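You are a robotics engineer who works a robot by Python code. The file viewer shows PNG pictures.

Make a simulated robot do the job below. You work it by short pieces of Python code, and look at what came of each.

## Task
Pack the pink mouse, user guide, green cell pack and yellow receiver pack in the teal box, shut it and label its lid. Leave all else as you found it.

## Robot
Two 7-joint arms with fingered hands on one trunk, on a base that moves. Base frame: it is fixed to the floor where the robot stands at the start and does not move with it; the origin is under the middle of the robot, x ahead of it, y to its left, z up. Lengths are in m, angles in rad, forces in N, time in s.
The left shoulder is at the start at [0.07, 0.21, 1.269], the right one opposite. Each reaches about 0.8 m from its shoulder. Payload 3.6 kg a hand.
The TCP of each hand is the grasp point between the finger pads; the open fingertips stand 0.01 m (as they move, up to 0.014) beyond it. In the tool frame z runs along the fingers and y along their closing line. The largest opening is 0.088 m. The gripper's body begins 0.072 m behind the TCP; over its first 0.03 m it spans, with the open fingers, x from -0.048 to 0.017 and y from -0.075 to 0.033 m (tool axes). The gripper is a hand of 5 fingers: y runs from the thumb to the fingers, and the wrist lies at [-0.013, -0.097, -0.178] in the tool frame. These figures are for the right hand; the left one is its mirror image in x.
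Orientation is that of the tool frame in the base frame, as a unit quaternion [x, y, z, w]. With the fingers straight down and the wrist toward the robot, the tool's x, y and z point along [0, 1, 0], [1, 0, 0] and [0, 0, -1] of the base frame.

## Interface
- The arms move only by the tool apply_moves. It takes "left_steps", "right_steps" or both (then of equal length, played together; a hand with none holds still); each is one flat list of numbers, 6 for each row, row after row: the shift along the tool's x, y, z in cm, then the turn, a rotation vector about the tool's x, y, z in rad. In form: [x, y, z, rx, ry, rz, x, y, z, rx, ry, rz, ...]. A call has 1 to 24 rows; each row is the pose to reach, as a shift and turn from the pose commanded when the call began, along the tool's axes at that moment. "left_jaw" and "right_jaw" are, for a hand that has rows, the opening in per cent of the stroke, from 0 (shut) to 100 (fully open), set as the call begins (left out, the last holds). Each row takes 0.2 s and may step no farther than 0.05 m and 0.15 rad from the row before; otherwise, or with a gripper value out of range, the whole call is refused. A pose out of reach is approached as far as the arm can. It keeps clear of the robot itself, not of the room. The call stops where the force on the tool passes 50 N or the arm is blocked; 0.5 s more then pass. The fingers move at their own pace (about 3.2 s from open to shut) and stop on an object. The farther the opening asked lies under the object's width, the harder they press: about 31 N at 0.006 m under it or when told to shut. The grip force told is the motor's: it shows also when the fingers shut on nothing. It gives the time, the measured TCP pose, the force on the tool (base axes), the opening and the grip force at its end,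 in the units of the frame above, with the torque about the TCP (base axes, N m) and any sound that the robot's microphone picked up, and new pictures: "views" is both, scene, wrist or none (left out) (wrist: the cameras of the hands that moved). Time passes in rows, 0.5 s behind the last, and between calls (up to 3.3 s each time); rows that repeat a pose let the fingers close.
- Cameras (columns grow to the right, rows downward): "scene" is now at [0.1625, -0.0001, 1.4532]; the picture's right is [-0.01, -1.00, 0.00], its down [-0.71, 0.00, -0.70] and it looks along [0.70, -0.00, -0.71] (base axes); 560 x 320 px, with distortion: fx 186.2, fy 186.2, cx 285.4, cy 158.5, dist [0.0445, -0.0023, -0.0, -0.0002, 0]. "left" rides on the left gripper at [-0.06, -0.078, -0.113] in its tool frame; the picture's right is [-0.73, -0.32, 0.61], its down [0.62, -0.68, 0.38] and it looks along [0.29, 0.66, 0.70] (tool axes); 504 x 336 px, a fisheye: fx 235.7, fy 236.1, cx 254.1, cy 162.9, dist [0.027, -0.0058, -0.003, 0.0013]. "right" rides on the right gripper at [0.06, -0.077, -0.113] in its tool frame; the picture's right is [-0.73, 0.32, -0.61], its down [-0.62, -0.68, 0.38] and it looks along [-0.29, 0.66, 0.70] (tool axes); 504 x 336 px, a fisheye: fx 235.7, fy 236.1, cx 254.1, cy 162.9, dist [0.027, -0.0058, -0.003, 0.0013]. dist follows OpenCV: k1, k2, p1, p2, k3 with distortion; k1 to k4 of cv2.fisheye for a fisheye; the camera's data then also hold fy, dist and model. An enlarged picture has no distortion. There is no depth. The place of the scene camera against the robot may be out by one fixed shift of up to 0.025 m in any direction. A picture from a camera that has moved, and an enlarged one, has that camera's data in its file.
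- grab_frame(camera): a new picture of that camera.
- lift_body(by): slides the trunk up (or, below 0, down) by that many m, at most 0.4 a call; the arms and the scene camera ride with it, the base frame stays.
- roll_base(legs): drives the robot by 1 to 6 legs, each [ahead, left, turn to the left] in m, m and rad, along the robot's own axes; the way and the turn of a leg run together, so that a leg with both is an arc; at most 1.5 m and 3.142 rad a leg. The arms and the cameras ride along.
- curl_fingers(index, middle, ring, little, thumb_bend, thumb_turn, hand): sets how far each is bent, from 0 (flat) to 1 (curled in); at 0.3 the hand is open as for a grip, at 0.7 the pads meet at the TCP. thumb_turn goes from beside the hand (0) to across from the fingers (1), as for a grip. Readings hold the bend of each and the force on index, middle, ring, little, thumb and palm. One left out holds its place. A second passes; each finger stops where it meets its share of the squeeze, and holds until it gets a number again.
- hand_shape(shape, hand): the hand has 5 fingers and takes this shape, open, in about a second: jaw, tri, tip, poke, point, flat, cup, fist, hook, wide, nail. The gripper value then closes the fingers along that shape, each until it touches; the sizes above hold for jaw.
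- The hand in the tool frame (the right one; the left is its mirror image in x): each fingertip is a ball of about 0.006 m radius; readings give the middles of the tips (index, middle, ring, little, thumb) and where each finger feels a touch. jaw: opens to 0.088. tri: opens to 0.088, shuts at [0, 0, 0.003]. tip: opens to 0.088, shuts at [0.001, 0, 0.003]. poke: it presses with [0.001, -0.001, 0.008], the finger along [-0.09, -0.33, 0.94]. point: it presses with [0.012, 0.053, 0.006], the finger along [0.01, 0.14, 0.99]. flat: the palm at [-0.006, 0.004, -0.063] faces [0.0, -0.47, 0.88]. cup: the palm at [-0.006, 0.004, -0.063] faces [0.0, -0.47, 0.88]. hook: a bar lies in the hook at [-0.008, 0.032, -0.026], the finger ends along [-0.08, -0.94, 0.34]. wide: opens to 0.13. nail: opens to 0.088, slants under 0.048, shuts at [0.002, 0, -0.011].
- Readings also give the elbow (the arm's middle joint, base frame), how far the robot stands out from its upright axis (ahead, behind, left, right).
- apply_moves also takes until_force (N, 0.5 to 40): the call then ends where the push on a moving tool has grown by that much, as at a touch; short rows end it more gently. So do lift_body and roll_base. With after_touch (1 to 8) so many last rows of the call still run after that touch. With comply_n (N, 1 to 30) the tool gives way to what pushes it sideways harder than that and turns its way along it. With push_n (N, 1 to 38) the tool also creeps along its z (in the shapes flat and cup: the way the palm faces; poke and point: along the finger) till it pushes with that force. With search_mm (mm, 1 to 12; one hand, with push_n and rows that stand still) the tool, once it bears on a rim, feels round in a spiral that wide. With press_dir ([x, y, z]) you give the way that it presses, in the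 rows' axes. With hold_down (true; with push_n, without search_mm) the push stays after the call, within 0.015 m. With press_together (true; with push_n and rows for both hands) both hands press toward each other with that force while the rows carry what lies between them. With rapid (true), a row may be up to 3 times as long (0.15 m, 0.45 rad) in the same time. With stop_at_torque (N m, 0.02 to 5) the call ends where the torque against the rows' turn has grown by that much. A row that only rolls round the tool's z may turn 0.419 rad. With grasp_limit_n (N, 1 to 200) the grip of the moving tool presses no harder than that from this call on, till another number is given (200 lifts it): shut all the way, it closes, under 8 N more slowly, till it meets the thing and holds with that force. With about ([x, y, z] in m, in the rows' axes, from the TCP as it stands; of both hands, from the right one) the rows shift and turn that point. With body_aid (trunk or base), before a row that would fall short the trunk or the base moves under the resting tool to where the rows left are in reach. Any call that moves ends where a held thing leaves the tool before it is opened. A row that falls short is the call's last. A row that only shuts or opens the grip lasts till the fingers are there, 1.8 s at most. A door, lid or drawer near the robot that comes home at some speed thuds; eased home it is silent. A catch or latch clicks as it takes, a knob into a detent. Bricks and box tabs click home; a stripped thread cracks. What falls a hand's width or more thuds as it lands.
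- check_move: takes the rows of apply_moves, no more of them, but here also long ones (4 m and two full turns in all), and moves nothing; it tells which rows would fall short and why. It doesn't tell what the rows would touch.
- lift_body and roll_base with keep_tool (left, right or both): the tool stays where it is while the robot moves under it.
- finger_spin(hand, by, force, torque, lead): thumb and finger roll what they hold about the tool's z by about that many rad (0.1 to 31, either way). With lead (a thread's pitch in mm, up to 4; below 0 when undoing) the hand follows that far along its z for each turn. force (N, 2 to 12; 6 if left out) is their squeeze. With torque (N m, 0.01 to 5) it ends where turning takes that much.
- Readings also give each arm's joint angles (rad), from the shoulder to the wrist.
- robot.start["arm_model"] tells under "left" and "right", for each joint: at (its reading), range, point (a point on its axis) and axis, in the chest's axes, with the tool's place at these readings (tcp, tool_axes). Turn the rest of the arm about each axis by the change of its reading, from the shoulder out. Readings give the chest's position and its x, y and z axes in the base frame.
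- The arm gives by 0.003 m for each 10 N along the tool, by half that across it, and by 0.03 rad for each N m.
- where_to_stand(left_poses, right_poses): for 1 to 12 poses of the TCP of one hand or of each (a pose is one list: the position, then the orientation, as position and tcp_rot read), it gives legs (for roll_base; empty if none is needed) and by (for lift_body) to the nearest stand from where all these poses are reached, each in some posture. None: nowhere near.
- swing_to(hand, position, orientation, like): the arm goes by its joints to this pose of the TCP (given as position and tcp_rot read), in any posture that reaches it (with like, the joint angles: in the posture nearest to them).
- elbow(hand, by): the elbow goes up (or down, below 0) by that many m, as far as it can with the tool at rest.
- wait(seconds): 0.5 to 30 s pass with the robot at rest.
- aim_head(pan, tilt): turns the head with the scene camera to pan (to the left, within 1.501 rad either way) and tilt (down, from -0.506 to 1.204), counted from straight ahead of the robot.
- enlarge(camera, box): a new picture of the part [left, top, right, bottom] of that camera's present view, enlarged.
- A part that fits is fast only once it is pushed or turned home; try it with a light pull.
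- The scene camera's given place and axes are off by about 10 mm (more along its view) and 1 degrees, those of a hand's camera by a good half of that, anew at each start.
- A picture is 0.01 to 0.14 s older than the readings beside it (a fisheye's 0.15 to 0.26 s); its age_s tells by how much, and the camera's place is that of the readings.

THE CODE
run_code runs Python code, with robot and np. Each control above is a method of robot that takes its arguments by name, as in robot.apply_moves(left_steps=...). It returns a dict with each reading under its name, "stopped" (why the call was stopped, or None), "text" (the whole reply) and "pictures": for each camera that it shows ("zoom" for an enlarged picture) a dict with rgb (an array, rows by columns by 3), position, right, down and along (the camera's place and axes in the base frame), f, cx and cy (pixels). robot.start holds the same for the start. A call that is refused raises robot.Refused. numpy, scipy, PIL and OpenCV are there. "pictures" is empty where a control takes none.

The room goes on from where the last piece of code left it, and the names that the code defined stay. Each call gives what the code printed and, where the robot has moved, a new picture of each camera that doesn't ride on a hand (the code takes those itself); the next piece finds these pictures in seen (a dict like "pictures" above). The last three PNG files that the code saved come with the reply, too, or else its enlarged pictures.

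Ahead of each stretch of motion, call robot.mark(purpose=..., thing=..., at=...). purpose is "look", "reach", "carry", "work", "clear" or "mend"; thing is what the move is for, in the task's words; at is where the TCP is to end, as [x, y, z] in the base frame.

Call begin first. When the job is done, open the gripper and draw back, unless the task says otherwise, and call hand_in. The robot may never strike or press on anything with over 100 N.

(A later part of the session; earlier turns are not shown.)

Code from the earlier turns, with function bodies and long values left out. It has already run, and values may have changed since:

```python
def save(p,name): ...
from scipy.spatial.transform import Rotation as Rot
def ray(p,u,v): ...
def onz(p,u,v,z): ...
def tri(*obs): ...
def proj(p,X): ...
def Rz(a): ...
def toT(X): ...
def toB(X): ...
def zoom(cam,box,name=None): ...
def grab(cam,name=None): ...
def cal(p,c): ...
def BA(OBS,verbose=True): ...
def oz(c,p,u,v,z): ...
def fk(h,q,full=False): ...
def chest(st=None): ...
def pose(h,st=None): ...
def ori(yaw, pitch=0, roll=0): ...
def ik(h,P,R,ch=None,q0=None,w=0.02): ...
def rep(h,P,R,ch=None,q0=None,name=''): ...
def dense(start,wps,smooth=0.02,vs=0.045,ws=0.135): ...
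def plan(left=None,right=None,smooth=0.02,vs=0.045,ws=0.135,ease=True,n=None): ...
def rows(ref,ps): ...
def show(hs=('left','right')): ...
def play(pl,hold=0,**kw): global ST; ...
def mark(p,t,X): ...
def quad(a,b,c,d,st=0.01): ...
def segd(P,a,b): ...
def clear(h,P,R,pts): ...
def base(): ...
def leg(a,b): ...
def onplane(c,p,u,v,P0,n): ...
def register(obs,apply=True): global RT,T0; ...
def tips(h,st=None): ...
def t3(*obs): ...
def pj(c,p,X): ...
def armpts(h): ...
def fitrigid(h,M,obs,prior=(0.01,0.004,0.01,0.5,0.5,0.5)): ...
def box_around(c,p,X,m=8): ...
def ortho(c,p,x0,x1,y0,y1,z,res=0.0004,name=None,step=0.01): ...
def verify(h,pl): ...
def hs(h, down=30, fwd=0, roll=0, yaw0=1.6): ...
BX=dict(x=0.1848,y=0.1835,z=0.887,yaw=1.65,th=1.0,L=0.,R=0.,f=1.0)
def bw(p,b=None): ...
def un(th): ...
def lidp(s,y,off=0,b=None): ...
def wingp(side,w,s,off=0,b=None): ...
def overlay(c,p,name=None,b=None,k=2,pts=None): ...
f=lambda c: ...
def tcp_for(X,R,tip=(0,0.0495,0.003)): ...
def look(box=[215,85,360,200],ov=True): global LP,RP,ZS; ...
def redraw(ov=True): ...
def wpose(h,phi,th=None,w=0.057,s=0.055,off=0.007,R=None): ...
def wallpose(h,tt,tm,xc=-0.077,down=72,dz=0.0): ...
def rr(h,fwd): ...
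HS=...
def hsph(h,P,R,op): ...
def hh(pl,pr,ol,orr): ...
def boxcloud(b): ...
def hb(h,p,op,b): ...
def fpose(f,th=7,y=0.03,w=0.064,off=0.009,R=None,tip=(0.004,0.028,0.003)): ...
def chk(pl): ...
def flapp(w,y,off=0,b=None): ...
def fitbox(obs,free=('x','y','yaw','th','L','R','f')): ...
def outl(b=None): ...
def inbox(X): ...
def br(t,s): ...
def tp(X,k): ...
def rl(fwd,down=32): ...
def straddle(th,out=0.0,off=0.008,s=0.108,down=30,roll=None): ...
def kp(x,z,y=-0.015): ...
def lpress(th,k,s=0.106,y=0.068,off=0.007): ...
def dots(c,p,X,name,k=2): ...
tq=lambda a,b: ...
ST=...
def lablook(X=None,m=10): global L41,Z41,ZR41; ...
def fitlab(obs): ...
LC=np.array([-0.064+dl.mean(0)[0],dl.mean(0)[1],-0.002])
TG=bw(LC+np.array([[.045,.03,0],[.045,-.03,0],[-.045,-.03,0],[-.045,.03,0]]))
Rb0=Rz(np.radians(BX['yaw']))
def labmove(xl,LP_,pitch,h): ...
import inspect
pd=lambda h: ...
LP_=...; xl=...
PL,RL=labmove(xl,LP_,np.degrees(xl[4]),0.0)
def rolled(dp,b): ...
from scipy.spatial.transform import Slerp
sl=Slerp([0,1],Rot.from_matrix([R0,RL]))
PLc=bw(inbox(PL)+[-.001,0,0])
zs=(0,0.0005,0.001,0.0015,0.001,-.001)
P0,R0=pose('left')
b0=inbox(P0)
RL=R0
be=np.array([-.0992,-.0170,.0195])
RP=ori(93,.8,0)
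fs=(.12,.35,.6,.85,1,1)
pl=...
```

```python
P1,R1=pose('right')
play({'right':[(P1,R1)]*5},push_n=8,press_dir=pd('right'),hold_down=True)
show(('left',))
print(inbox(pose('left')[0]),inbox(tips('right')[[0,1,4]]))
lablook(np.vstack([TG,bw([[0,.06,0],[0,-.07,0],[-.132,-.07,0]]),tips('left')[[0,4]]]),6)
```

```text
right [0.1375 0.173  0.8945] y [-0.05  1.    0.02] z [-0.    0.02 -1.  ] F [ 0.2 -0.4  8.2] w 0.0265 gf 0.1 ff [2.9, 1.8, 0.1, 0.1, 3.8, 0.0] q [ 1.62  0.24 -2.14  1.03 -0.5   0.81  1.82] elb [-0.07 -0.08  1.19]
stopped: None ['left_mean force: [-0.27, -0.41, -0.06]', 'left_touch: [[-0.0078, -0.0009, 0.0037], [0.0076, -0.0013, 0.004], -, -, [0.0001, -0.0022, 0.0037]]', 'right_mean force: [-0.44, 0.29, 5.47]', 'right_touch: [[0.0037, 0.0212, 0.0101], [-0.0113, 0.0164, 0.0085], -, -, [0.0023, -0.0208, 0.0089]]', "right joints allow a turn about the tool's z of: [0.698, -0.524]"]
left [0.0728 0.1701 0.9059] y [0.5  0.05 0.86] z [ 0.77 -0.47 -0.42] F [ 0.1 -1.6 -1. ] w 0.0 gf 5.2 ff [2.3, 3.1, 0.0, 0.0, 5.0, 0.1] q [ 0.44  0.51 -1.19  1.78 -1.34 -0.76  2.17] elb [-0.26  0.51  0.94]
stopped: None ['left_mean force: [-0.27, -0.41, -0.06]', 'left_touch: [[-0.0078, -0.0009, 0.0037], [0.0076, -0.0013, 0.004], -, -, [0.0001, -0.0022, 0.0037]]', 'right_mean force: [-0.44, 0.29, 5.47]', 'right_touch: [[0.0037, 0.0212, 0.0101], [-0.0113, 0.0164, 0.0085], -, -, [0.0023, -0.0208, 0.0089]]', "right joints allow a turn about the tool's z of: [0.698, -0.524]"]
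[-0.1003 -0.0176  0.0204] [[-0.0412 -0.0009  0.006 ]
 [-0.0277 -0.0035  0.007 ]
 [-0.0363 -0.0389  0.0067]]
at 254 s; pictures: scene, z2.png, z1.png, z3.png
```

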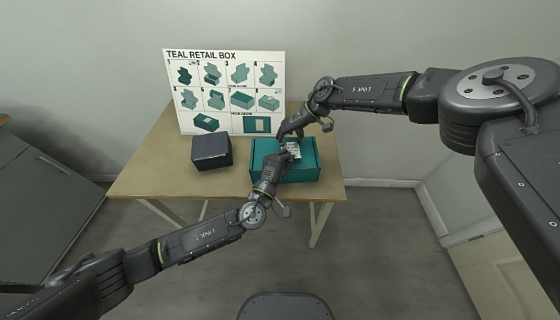

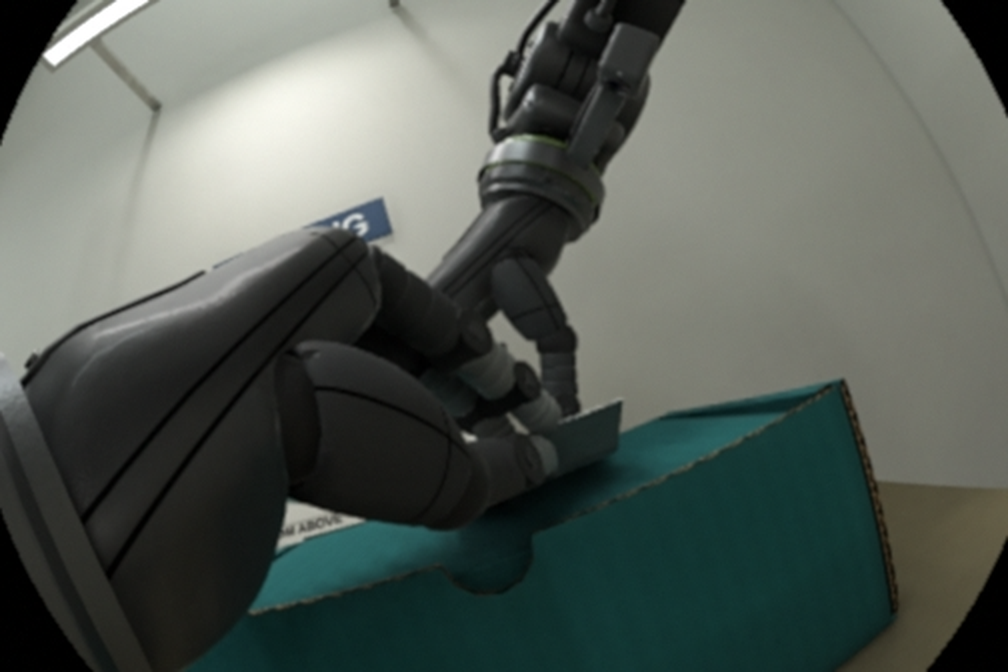

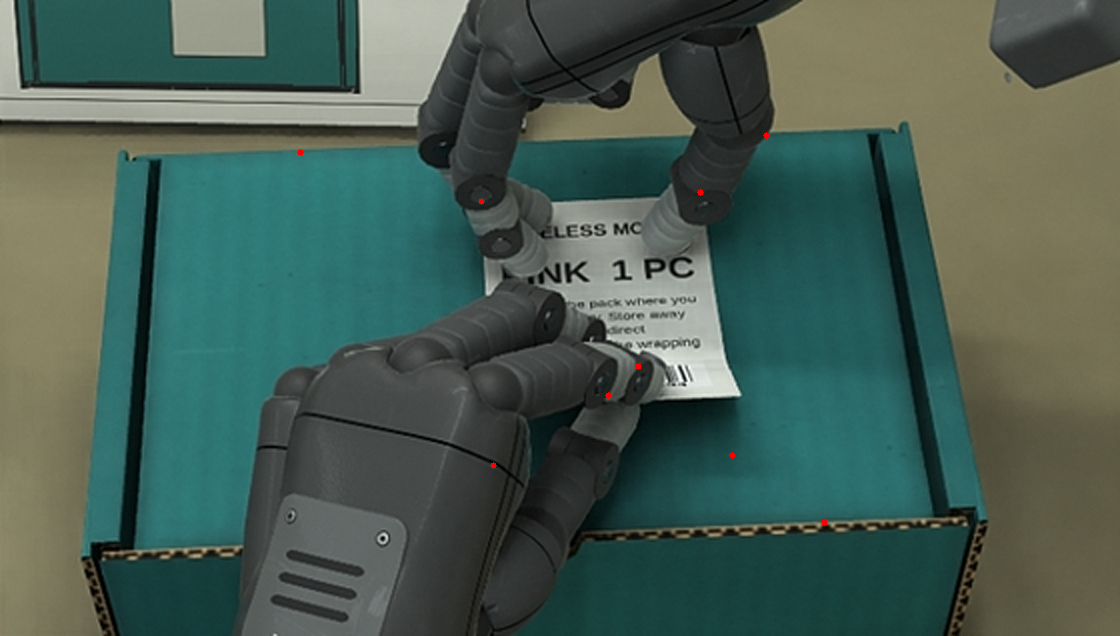

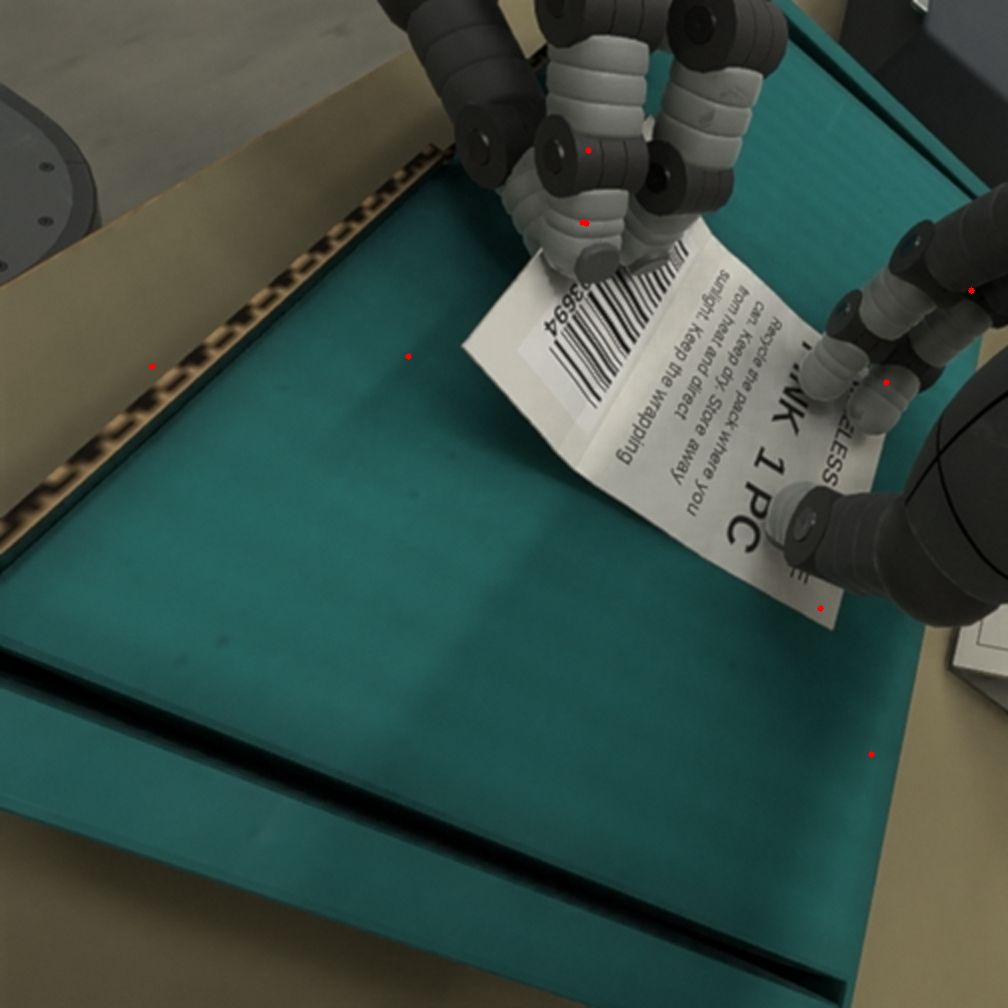

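```python
P0,R0=pose('left');P1,R1=pose('right');b1=inbox(P1)
wr=[b1+[-.001,0,.006],b1+[-.011,0,.010],b1+[-.023,0,.008],b1+[-.025,0,.004]]
pl={'left':[(P0+[0,0,-.0008*k],R0) for k in (1,2,3,3)],'right':[(bw(w),R1) for w in wr]}
mark('work','label',bw(b1+[-.025,0,0]))
play(pl)
P1,R1=pose('right')
play({'right':[(P1,R1)]*5},push_n=9,press_dir=pd('right'),hold_down=True)
show(('left',))
print(inbox(pose('left')[0]),inbox(tips('right')[[0,1,4]]))
lablook(np.vstack([TG,bw([[0,.06,0],[0,-.07,0],[-.132,-.07,0]]),tips('left')[[0,4]]]),6)
```

```text
left [0.0729 0.1691 0.9019] y [0.5  0.04 0.86] z [ 0.77 -0.48 -0.42] F [0.3 0.5 0.3] w 0.0 gf 5.1 ff [2.0, 3.4, 0.0, 0.1, 4.8, 0.1] q [ 0.43  0.51 -1.19  1.78 -1.35 -0.76  2.18] elb [-0.26  0.51  0.94]
right [0.1119 0.1709 0.8966] y [-0.05  1.    0.01] z [-0.    0.01 -1.  ] F [ 0.3 -0.3 -0.4] w 0.0272 gf 0.0 ff [0.0, 0.0, 0.1, 0.0, 0.0, 0.0] q [ 1.67  0.3  -2.18  1.22 -0.53  0.71  1.88] elb [-0.07 -0.1   1.2 ]
stopped: None ['left_touch: [[-0.0082, 0.0002, 0.0028], [0.0073, -0.0007, 0.0023], -, -, [0.0006, -0.001, 0.0026]]', "left joints allow a turn about the tool's z of: [4.712, -1.745]", "right joints allow a turn about the tool's z of: [0.524, -0.698]"]
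right [0.1118 0.1713 0.8935] y [-0.05  1.    0.01] z [-0.    0.01 -1.  ] F [-1.5 -1.1 11. ] w 0.0243 gf 0.1 ff [0.0, 0.1, 0.0, 0.0, 11.2, 0.1] q [ 1.67  0.3  -2.18  1.21 -0.53  0.71  1.88] elb [-0.07 -0.1   1.21]
stopped: None ['left_mean force: [1.41, -1.06, -1.55]', 'left_touch: [[-0.0083, 0.0, 0.0028], [0.0054, -0.0029, 0.0026], -, -, [0.0014, -0.0022, 0.0034]]', 'right_mean force: [-0.79, 0.36, 7.81]', 'right_touch: [-, -, -, -, [0.0034, -0.0225, 0.0101]]', "right joints allow a turn about the tool's z of: [0.524, -0.698]"]
left [0.073  0.1692 0.9016] y [0.5  0.04 0.86] z [ 0.77 -0.48 -0.42] F [ 1.9  0.9 -1.6] w 0.0 gf 5.0 ff [1.6, 4.3, 0.0, 0.1, 5.0, 0.1] q [ 0.43  0.51 -1.19  1.78 -1.35 -0.76  2.18] elb [-0.26  0.51  0.94]
stopped: None ['left_mean force: [1.41, -1.06, -1.55]', 'left_touch: [[-0.0083, 0.0, 0.0028], [0.0054, -0.0029, 0.0026], -, -, [0.0014, -0.0022, 0.0034]]', 'right_mean force: [-0.79, 0.36, 7.81]', 'right_touch: [-, -, -, -, [0.0034, -0.0225, 0.0101]]', "right joints allow a turn about the tool's z of: [0.524, -0.698]"]
[-0.1002 -0.0185  0.0161] [[-0.0684 -0.0006  0.0054]
 [-0.0533 -0.0016  0.0048]
 [-0.063  -0.0395  0.0052]]
at 257 s; pictures: scene, z2.png, z1.png, z3.png
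```

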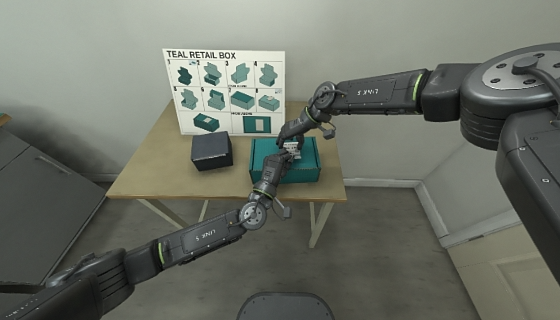

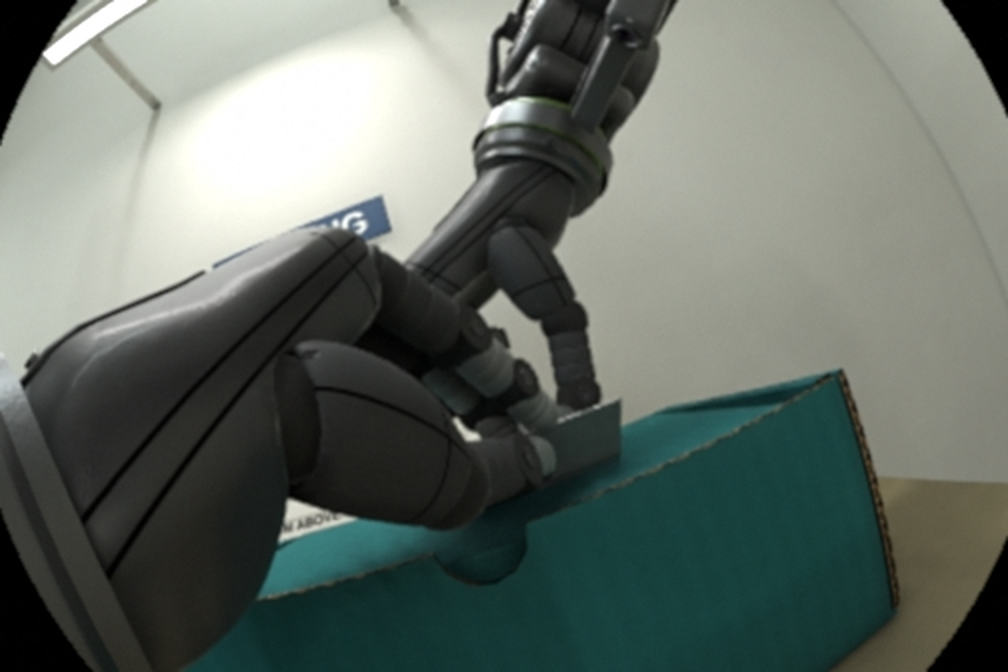

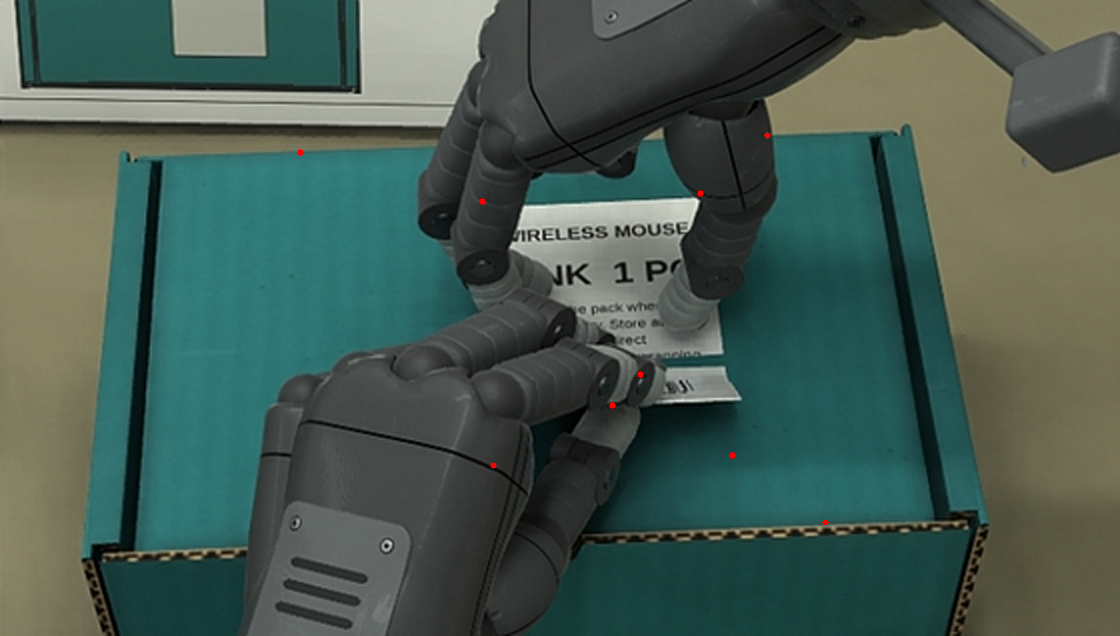

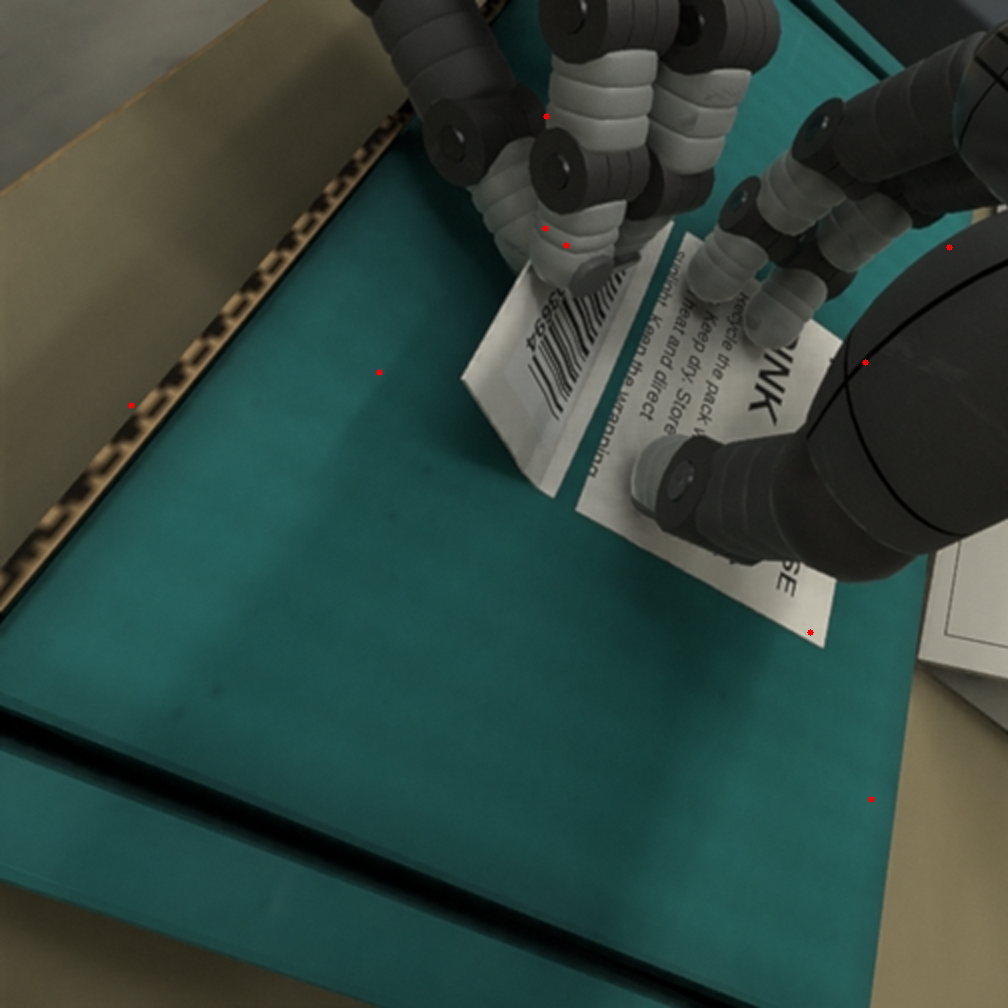

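```python
P0,R0=pose('left');b0=inbox(P0)
wl=[b0+[0,0,.002],b0+[0,0,.004],b0+[-.002,0,.004],b0+[-.006,0,.004],b0+[-.011,0,.004],b0+[-.016,0,.004]]
mark('clear','label',bw(wl[-1]))
play({'left':[(bw(w),R0) for w in wl]},left_jaw=13,until_force=8)
show(('right',));print(inbox(tips('left')[[0,1,4]]))
lablook(np.vstack([TG,bw([[0,.06,0],[0,-.07,0],[-.132,-.07,0]]),tips('left')[[0,4]]]),6)
```

```text
left [0.0649 0.169  0.9064] y [0.5  0.04 0.86] z [ 0.77 -0.48 -0.42] F [ 0.8  2.5 -0.3] w 0.0145 gf 0.1 ff [0.0, 0.0, 0.1, 0.1, 0.3, 0.0] q [ 0.42  0.51 -1.18  1.81 -1.34 -0.76  2.15] elb [-0.26  0.51  0.94]
stopped: stopped in row 6 (left hand): the force on the tool changed by as much as was asked; the commanded pose now lies on the row's line, as far along as the tool got ['right_touch: [-, [-0.0113, 0.0168, 0.01], -, -, [0.0029, -0.0207, 0.0094]]', "left joints allow a turn about the tool's z of: [4.712, -1.745]", "stopped in row 6 (left hand): the force on the tool changed by as much as was asked; the commanded pose now lies on the row's line, as far along as the tool got"]
right [0.1113 0.1716 0.8939] y [-0.05  1.    0.01] z [-0.    0.01 -1.  ] F [-1.8 -0.7  8.5] w 0.0255 gf 0.0 ff [0.1, 2.5, 0.0, 0.0, 6.1, 0.0] q [ 1.67  0.3  -2.18  1.22 -0.53  0.71  1.88] elb [-0.07 -0.1   1.21]
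stopped: stopped in row 6 (left hand): the force on the tool changed by as much as was asked; the commanded pose now lies on the row's line, as far along as the tool got ['right_touch: [-, [-0.0113, 0.0168, 0.01], -, -, [0.0029, -0.0207, 0.0094]]', "left joints allow a turn about the tool's z of: [4.712, -1.745]", "stopped in row 6 (left hand): the force on the tool changed by as much as was asked; the commanded pose now lies on the row's line, as far along as the tool got"]
[[-0.1028 -0.0258  0.0314]
 [-0.0959 -0.0148  0.0279]
 [-0.1148 -0.0205  0.0079]]
at 259 s; pictures: scene, z2.png, z1.png, z3.png
```

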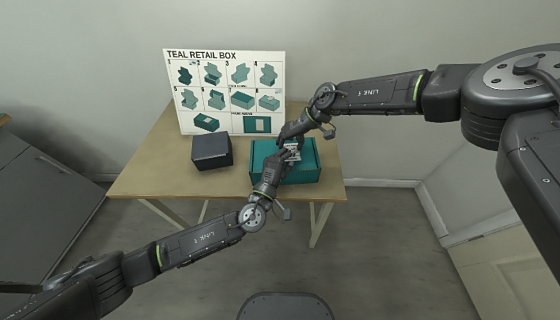

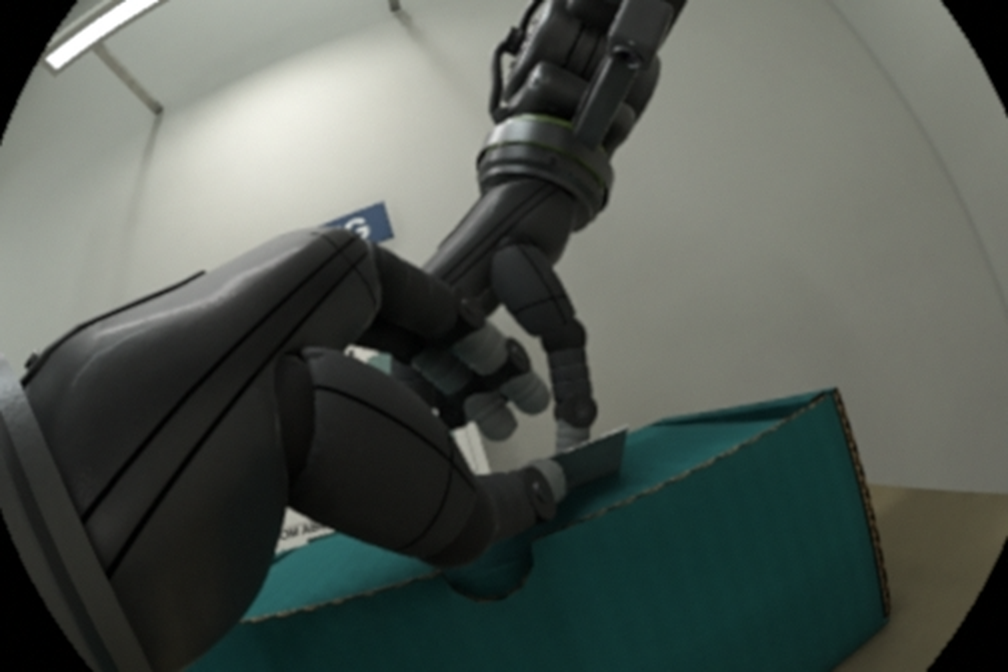

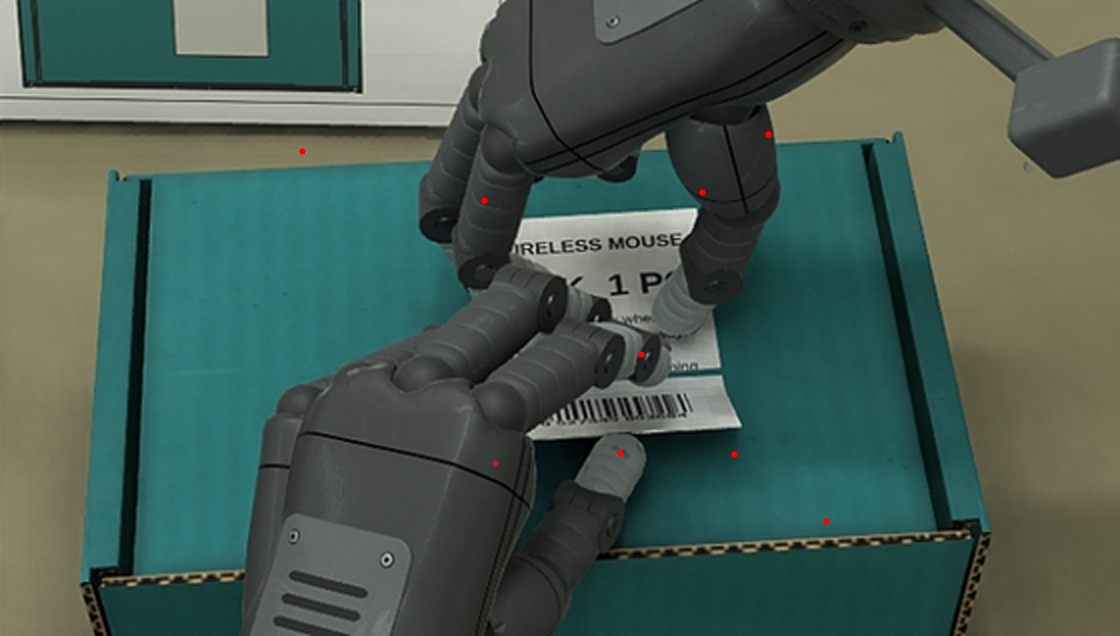

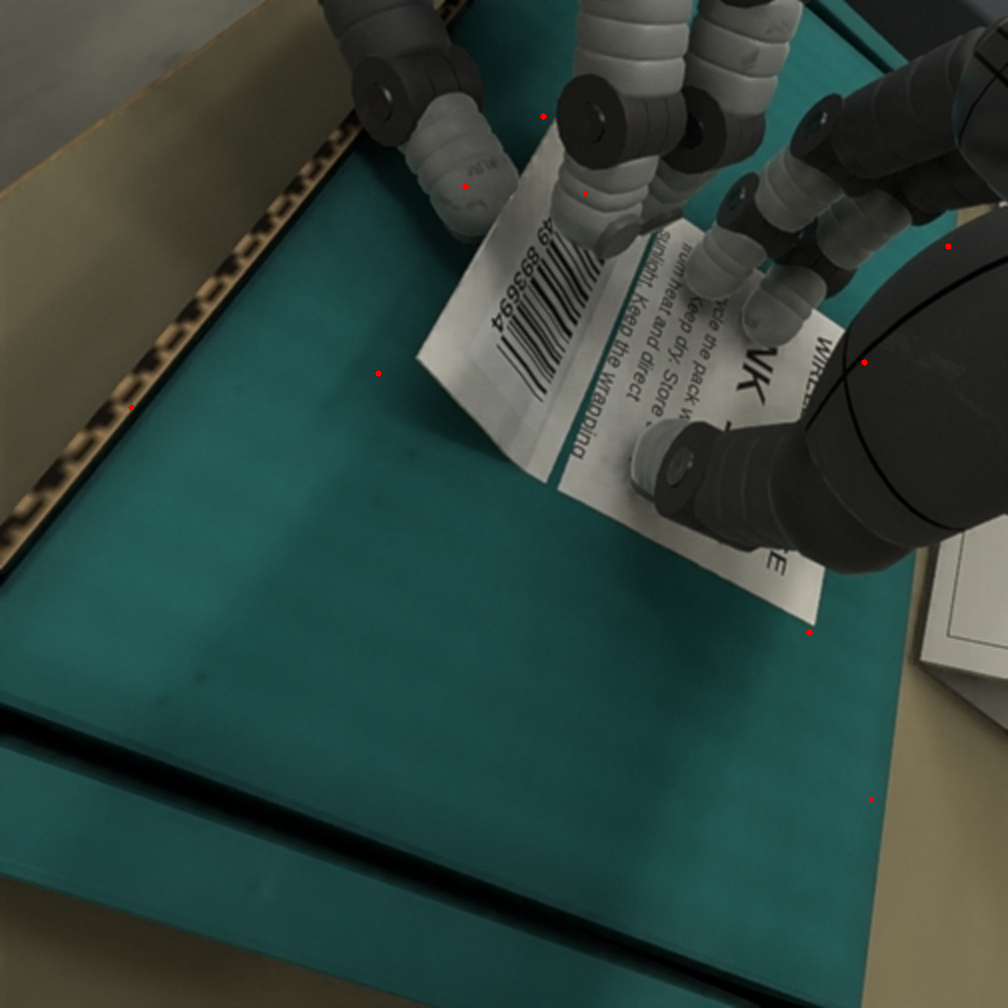

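```python
P0,R0=pose('left');b0=inbox(P0)
wl=[b0+[-.004,0,.001],b0+[-.009,0.001,.002],b0+[-.014,0.002,.004],b0+[-.018,0.003,.006]]
mark('clear','label',bw(wl[-1]))
play({'left':[(bw(w),R0) for w in wl]},until_force=7)
show(('right',));print(inbox(tips('left')[[0,1,4]]))
lablook(np.vstack([TG,bw([[0,.06,0],[0,-.07,0],[-.132,-.07,0]]),tips('left')[[0,4]]]),6)
```

```text
left [0.0486 0.1712 0.912 ] y [0.5  0.04 0.86] z [ 0.77 -0.48 -0.42] F [-0.5 -0.3 -0.6] w 0.0109 gf 0.1 ff [0.0, 0.0, 0.0, 0.0, 0.1, 0.0] q [ 0.38  0.54 -1.18  1.88 -1.33 -0.78  2.1 ] elb [-0.27  0.52  0.94]
stopped: None ['right_touch: [-, [-0.0106, 0.0175, 0.0098], -, -, [0.002, -0.0219, 0.0101]]', "left joints allow a turn about the tool's z of: [4.712, -1.745]"]
right [0.1128 0.1724 0.8946] y [-0.05  1.    0.01] z [-0.    0.01 -1.  ] F [-1.   1.7  8.4] w 0.0262 gf 0.0 ff [0.0, 4.2, 0.0, 0.0, 4.4, 0.1] q [ 1.67  0.3  -2.18  1.21 -0.53  0.71  1.88] elb [-0.07 -0.1   1.21]
stopped: None ['right_touch: [-, [-0.0106, 0.0175, 0.0098], -, -, [0.002, -0.0219, 0.0101]]', "left joints allow a turn about the tool's z of: [4.712, -1.745]"]
[[-0.1188 -0.0219  0.037 ]
 [-0.1119 -0.011   0.0335]
 [-0.129  -0.0149  0.0142]]
at 261 s; pictures: scene, z2.png, z1.png, z3.png
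```

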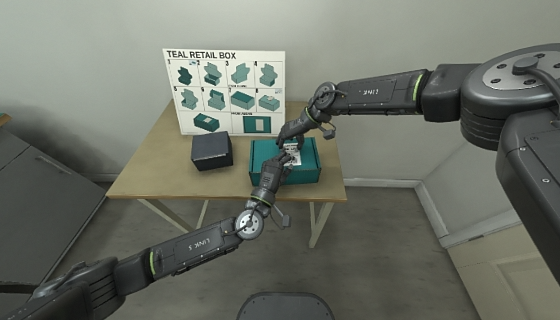

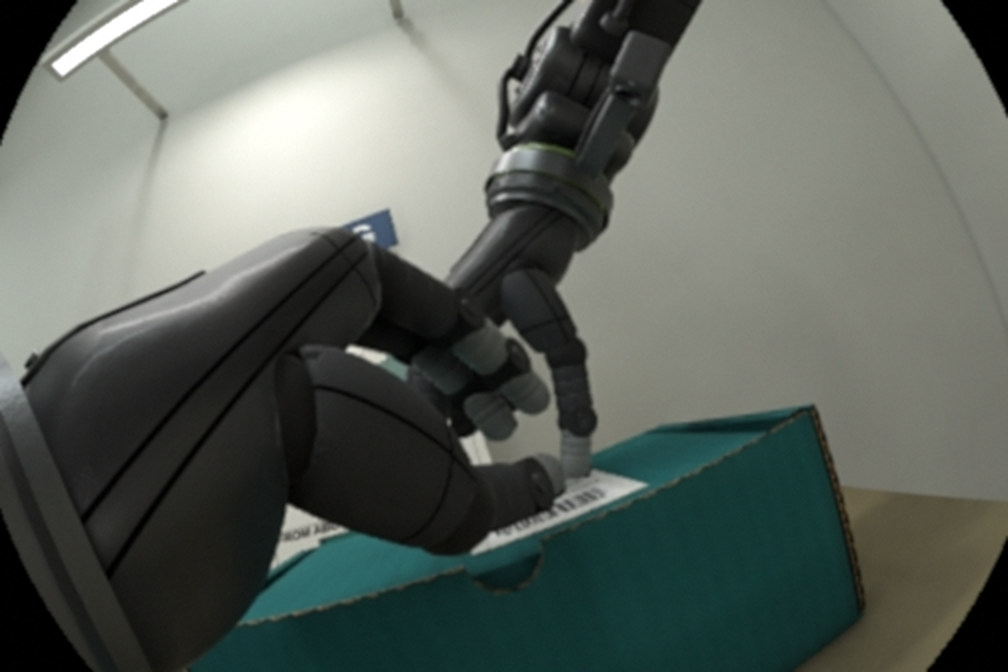

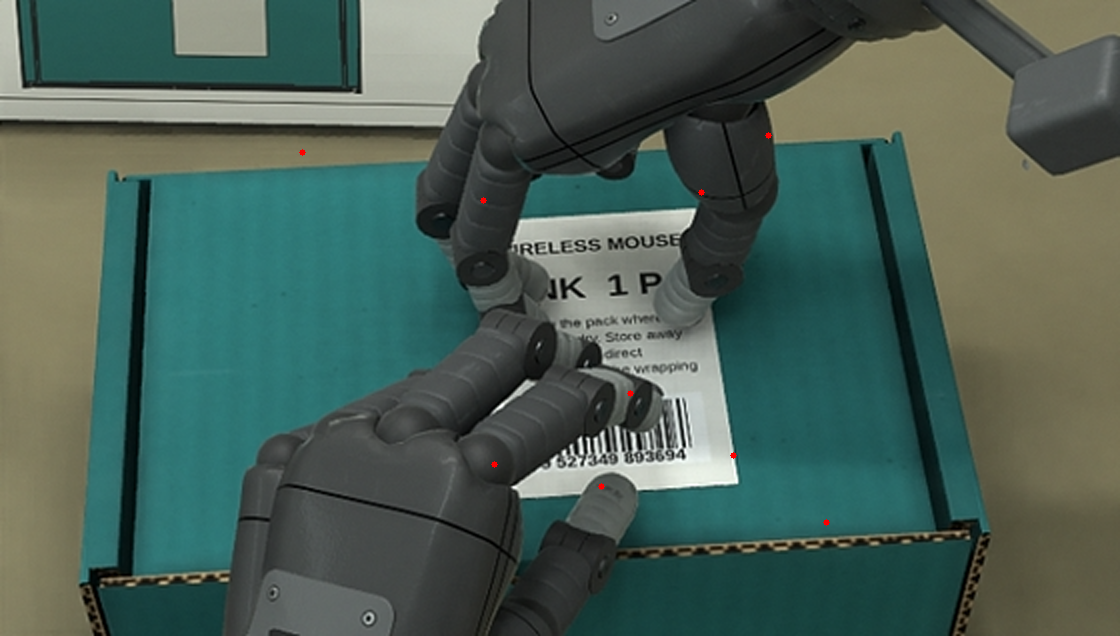

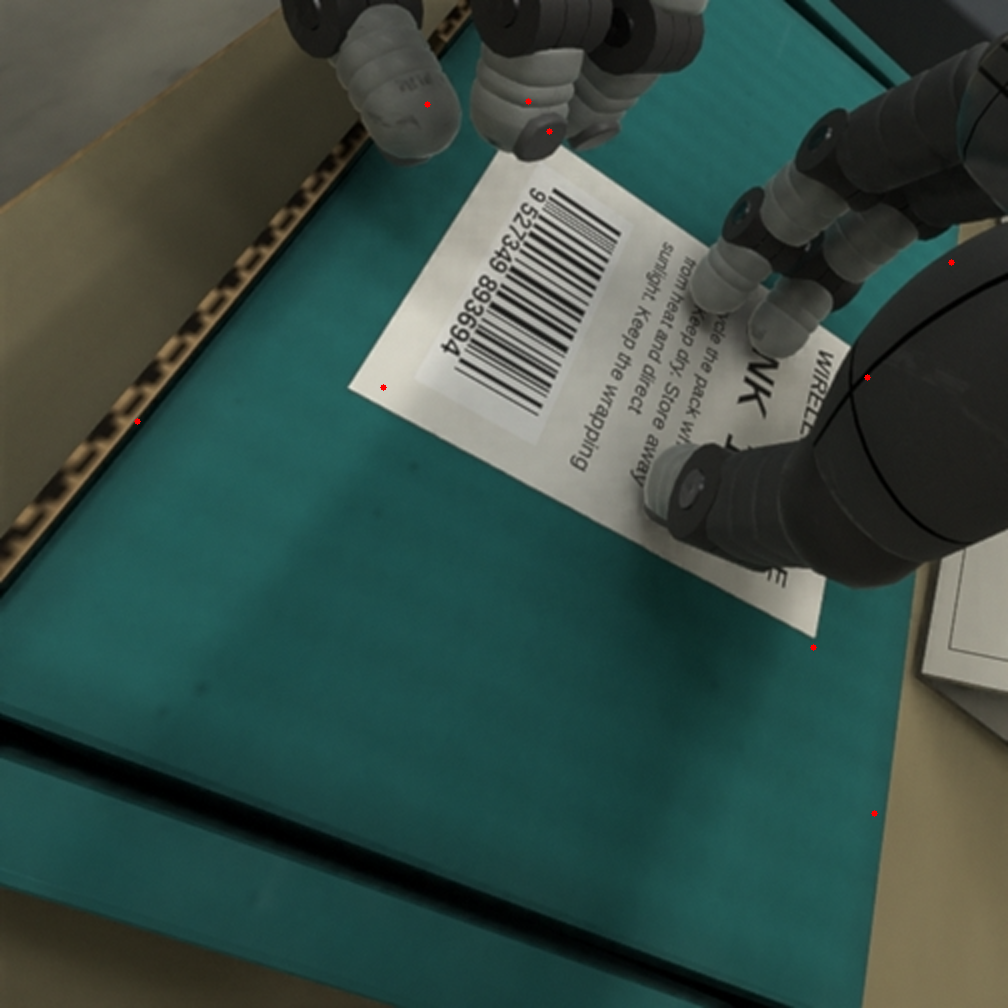

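```python
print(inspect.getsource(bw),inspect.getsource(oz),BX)
zl=bw([0,0,-.002])[2]
old=np.array([oz('s',Z41,u/2,v/2,zl) for u,v in ((122,158),(906,130),(982,521),(88,553))]);new=np.array([oz('s',Z41,u/2,v/2,zl) for u,v in ((111,178),(897,139),(985,531),(86,579))])
print(inbox(old),inbox(new))
print(inbox(oz('s',Z41,738/2,484/2,zl)),inbox(oz('s',Z41,520/2,499/2,zl)),inbox(oz('s',Z41,690/2,208/2,zl)),inbox(oz('s',Z41,715/2,320/2,zl)))
P0,R0=pose('left');ftl=np.array(ST['left_fingertips'])
for dp,dy in ((25,0),(35,0),(35,-10)):
    RH=Rb0@Rot.from_euler('ZY',np.radians([dy,dp])).as_matrix()@Rb0.T@R0
    PH=bw([-.085,.072,.007])-RH@ftl[4];print(dp,RH[:,2].round(2),inbox(PH+ftl@RH.T).round(3).tolist(),[hh((PH,RH),(bw([x,-.02,.009]),RP),.011,.027)[0] for x in (-.03,-.06,-.105)])
    chk(plan(left=[(bw([-.13,.03,.04]),None),(PH+[0,0,.015],RH),(PH,RH)]))
```

```text
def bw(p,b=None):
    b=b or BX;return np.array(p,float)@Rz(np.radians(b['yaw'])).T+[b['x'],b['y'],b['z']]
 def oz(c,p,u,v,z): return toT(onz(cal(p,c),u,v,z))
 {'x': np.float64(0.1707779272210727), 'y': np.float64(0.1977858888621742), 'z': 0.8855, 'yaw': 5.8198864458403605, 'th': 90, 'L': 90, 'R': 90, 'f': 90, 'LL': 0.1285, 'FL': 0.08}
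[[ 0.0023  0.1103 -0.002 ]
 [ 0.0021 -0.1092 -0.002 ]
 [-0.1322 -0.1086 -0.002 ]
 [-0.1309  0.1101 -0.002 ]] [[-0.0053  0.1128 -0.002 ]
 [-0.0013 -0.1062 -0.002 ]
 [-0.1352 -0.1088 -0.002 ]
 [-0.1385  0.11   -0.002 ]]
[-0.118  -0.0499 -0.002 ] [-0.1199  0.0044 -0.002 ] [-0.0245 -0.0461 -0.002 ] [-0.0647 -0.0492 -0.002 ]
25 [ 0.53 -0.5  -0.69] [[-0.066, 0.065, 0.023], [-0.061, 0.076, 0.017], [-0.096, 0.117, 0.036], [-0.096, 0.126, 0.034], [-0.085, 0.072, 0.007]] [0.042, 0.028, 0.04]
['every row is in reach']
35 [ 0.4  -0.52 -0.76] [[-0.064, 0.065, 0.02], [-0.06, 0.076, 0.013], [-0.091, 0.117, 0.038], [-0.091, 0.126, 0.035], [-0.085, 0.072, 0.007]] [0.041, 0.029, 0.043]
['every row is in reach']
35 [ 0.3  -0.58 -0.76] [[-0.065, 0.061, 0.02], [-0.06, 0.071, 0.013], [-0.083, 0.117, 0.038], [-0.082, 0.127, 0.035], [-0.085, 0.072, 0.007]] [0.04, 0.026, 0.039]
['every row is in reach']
at 261 s; pictures: scene
```

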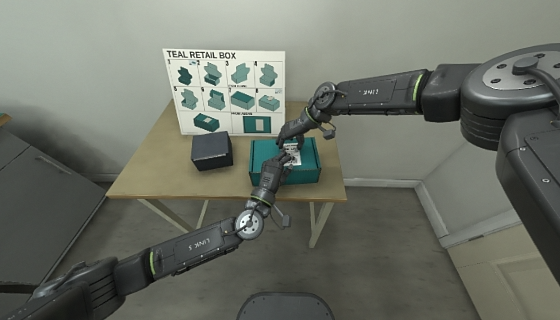

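```python
o=bw([-.0055,.0027,0]);BX['x'],BX['y']=o[0],o[1];BX['yaw']+=1.15
P0,R0=pose('left')
RH=Rb0@Rot.from_euler('y',np.radians(32)).as_matrix()@Rb0.T@R0
PH=bw([-.088,.074,.007])-RH@np.array([0,-.0065,.003])
pl=plan(left=[(bw([-.122,.025,.038]),None),(PH+[0,0,.016],RH),(PH+[0,0,.003],RH)],smooth=.012)
print([hh(a,pose('right'),.011,.027)[0] for a in pl['left']],[round(inbox(P+R@ftl[4])[2],3) for P,R in pl['left']])
mark('reach','teal box',PH)
play(pl,left_jaw=0,grasp_limit_n=15)
mark('work','teal box',PH)
play({'left':[pose('left')]*4},push_n=6,press_dir=pd('left'),hold_down=True)
print(inbox(tips('left')[[0,1,4]]),inbox(tips('right')[[0,1,4]]))
TG=bw(LC+np.array([[.045,.03,0],[.045,-.03,0],[-.045,-.03,0],[-.045,.03,0]]))
VIEW=np.vstack([TG,bw([[0,.06,0],[0,-.07,0],[-.132,-.07,0],[-.132,.11,0]])])
lablook(VIEW,6)
```

```text
[0.043, 0.039, 0.034, 0.031, 0.029, 0.033, 0.036] [np.float64(0.02), np.float64(0.025), np.float64(0.024), np.float64(0.022), np.float64(0.021), np.float64(0.018), np.float64(0.007)]
left [0.0723 0.2652 0.9007] y [0.88 0.08 0.46] z [ 0.44 -0.51 -0.74] F [ 0.4 -0.3  1. ] w 0.0001 gf 3.4 ff [0.0, 0.0, 0.0, 0.0, 0.1, 0.1] q [ 0.62  0.86 -1.17  2.05 -0.26 -0.7   1.81] elb [-0.25  0.6   1.02]
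stopped: None ['right_touch: [-, [-0.0114, 0.0193, 0.0105], -, -, [0.003, -0.0227, 0.01]]', "left joints allow a turn about the tool's z of: [5.411, -0.873]"]
left [0.0724 0.2625 0.8969] y [0.88 0.08 0.47] z [ 0.44 -0.52 -0.74] F [ 1.9 -3.7 10.7] w 0.0001 gf 15.5 ff [0.0, 13.5, 0.0, 0.0, 0.0, 0.1] q [ 0.6   0.85 -1.16  2.04 -0.28 -0.68  1.82] elb [-0.25  0.6   1.01]
stopped: None ['left_mean force: [-0.5, -0.02, 2.6]', 'left_touch: [-, [0.0112, 0.0001, 0.0072], -, -, -]', 'right_mean force: [0.41, -0.63, 8.27]', 'right_touch: [-, [-0.0115, 0.0182, 0.0099], -, -, [0.0038, -0.0232, 0.0098]]', "left joints allow a turn about the tool's z of: [5.411, -0.873]"]
[[-0.0889  0.0658  0.0122]
 [-0.0794  0.0795  0.004 ]
 [-0.0827  0.0738  0.0108]] [[-0.0628 -0.0008  0.0068]
 [-0.048  -0.0017  0.0061]
 [-0.0577 -0.0401  0.0061]]
at 265 s; pictures: scene, z2.png, z1.png, z3.png
```

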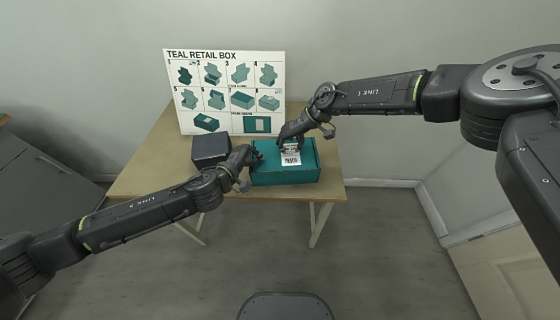

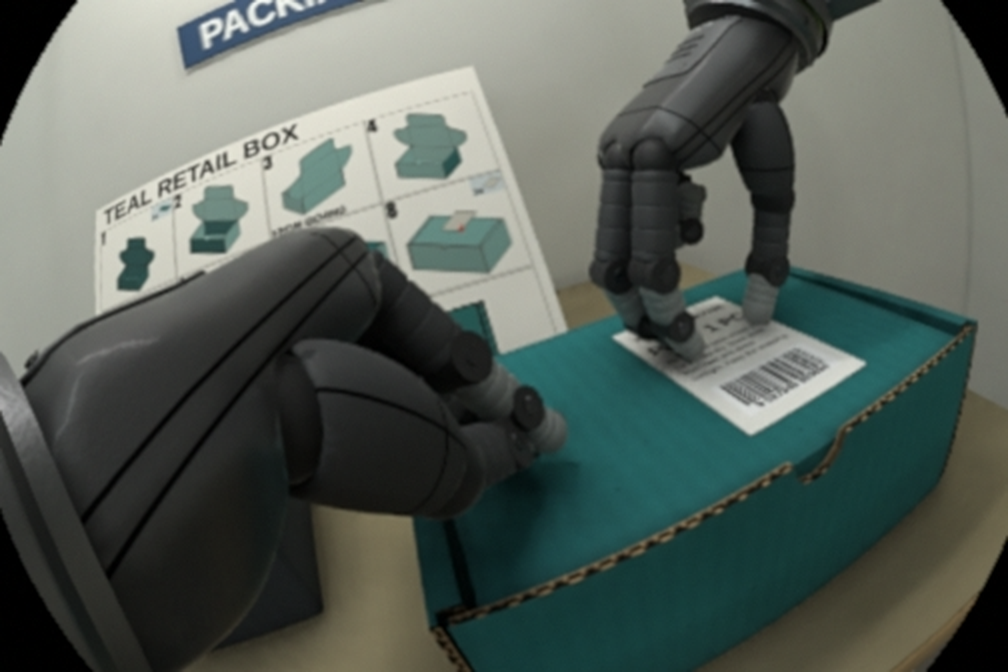

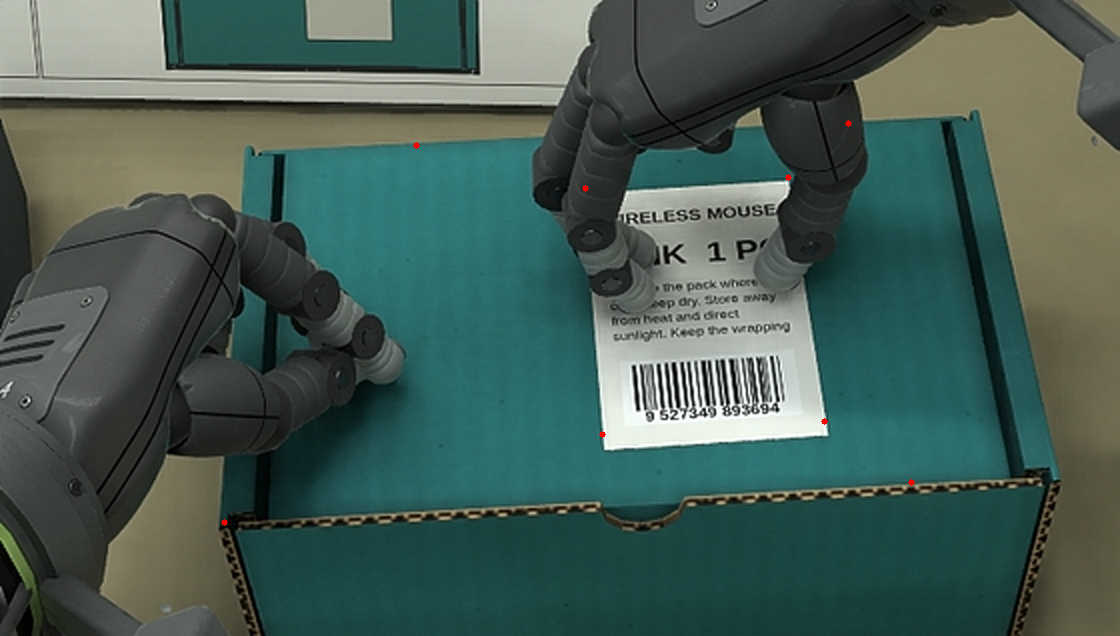

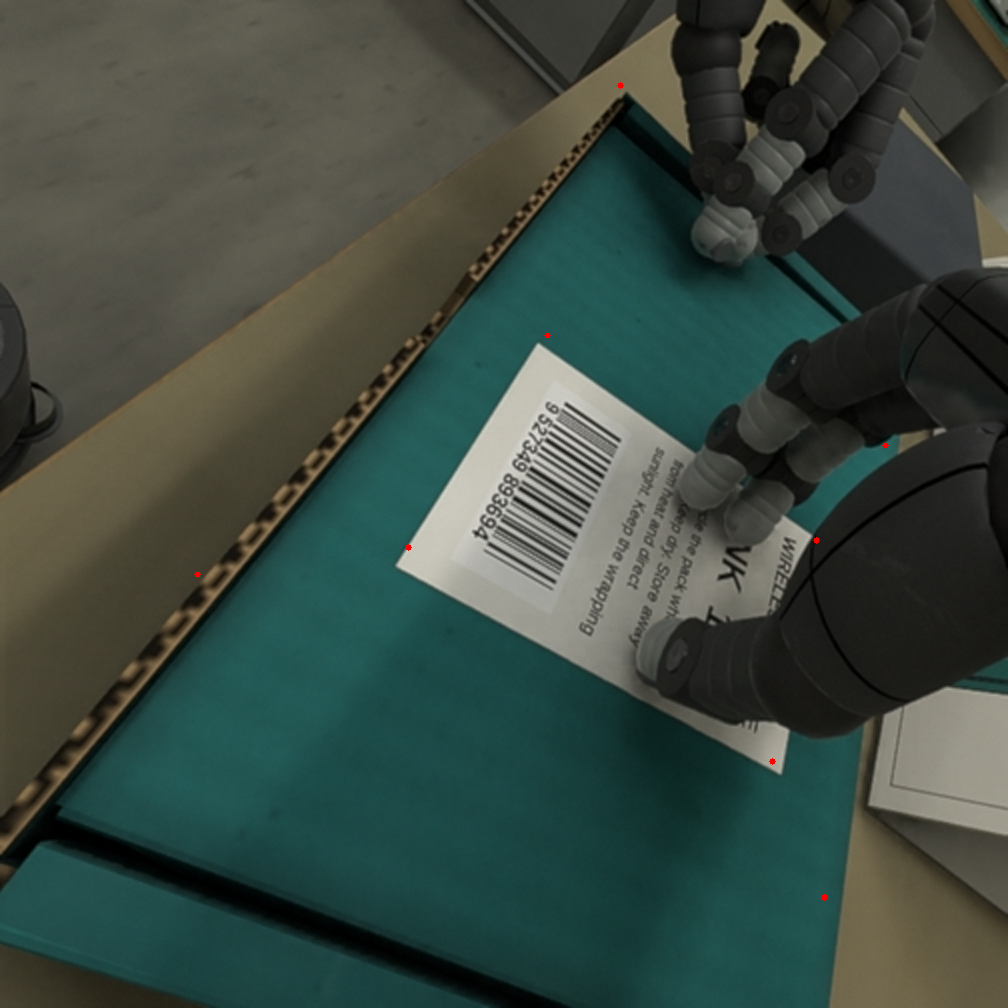

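```python
P1,R1=pose('right');b1=inbox(P1);print(b1)
xs=np.r_[np.linspace(b1[0],-.104,9)[1:],-.104]
RS=ori(94,.3,0)
pl={'right':[(bw([x,-.0205,b1[2]]),RS) for x in xs]}
if chk(pl):
    mark('work','label',pl['right'][-1][0])
    play(pl,push_n=8,press_dir=pd('right'))
show(('left',));print(inbox(tips('right')[[0,1,4]]))
lablook(VIEW,6)
```

```text
[-0.0562 -0.0207  0.0094]
['every row is in reach']
right [0.0653 0.166  0.8917] y [-0.07  1.    0.01] z [ 0.    0.01 -1.  ] F [ 1.2 -0.3  6.6] w 0.0278 gf 0.0 ff [0.1, 3.4, 0.0, 0.0, 3.2, 0.1] q [ 1.75  0.38 -2.25  1.48 -0.57  0.56  1.95] elb [-0.07 -0.12  1.22]
stopped: None ['left_touch: [-, [0.0089, -0.0016, 0.0059], -, -, -]', 'right_touch: [-, [-0.01, 0.0183, 0.0098], -, -, [0.0026, -0.0239, 0.0106]]', "right joints allow a turn about the tool's z of: [0.349, -1.047]"]
left [0.0736 0.2639 0.896 ] y [0.88 0.08 0.47] z [ 0.44 -0.51 -0.74] F [ 0.3 -0.4  5.9] w 0.0001 gf 3.1 ff [0.0, 10.7, 0.0, 0.0, 0.1, 0.0] q [ 0.6   0.85 -1.16  2.04 -0.28 -0.69  1.82] elb [-0.26  0.6   1.01]
stopped: None ['left_touch: [-, [0.0089, -0.0016, 0.0059], -, -, -]', 'right_touch: [-, [-0.01, 0.0183, 0.0098], -, -, [0.0026, -0.0239, 0.0106]]', "right joints allow a turn about the tool's z of: [0.349, -1.047]"]
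[[-0.11   -0.0018  0.0036]
 [-0.094  -0.0028  0.0036]
 [-0.1056 -0.0425  0.0023]]
at 268 s; pictures: scene, z2.png, z1.png, z3.png
```

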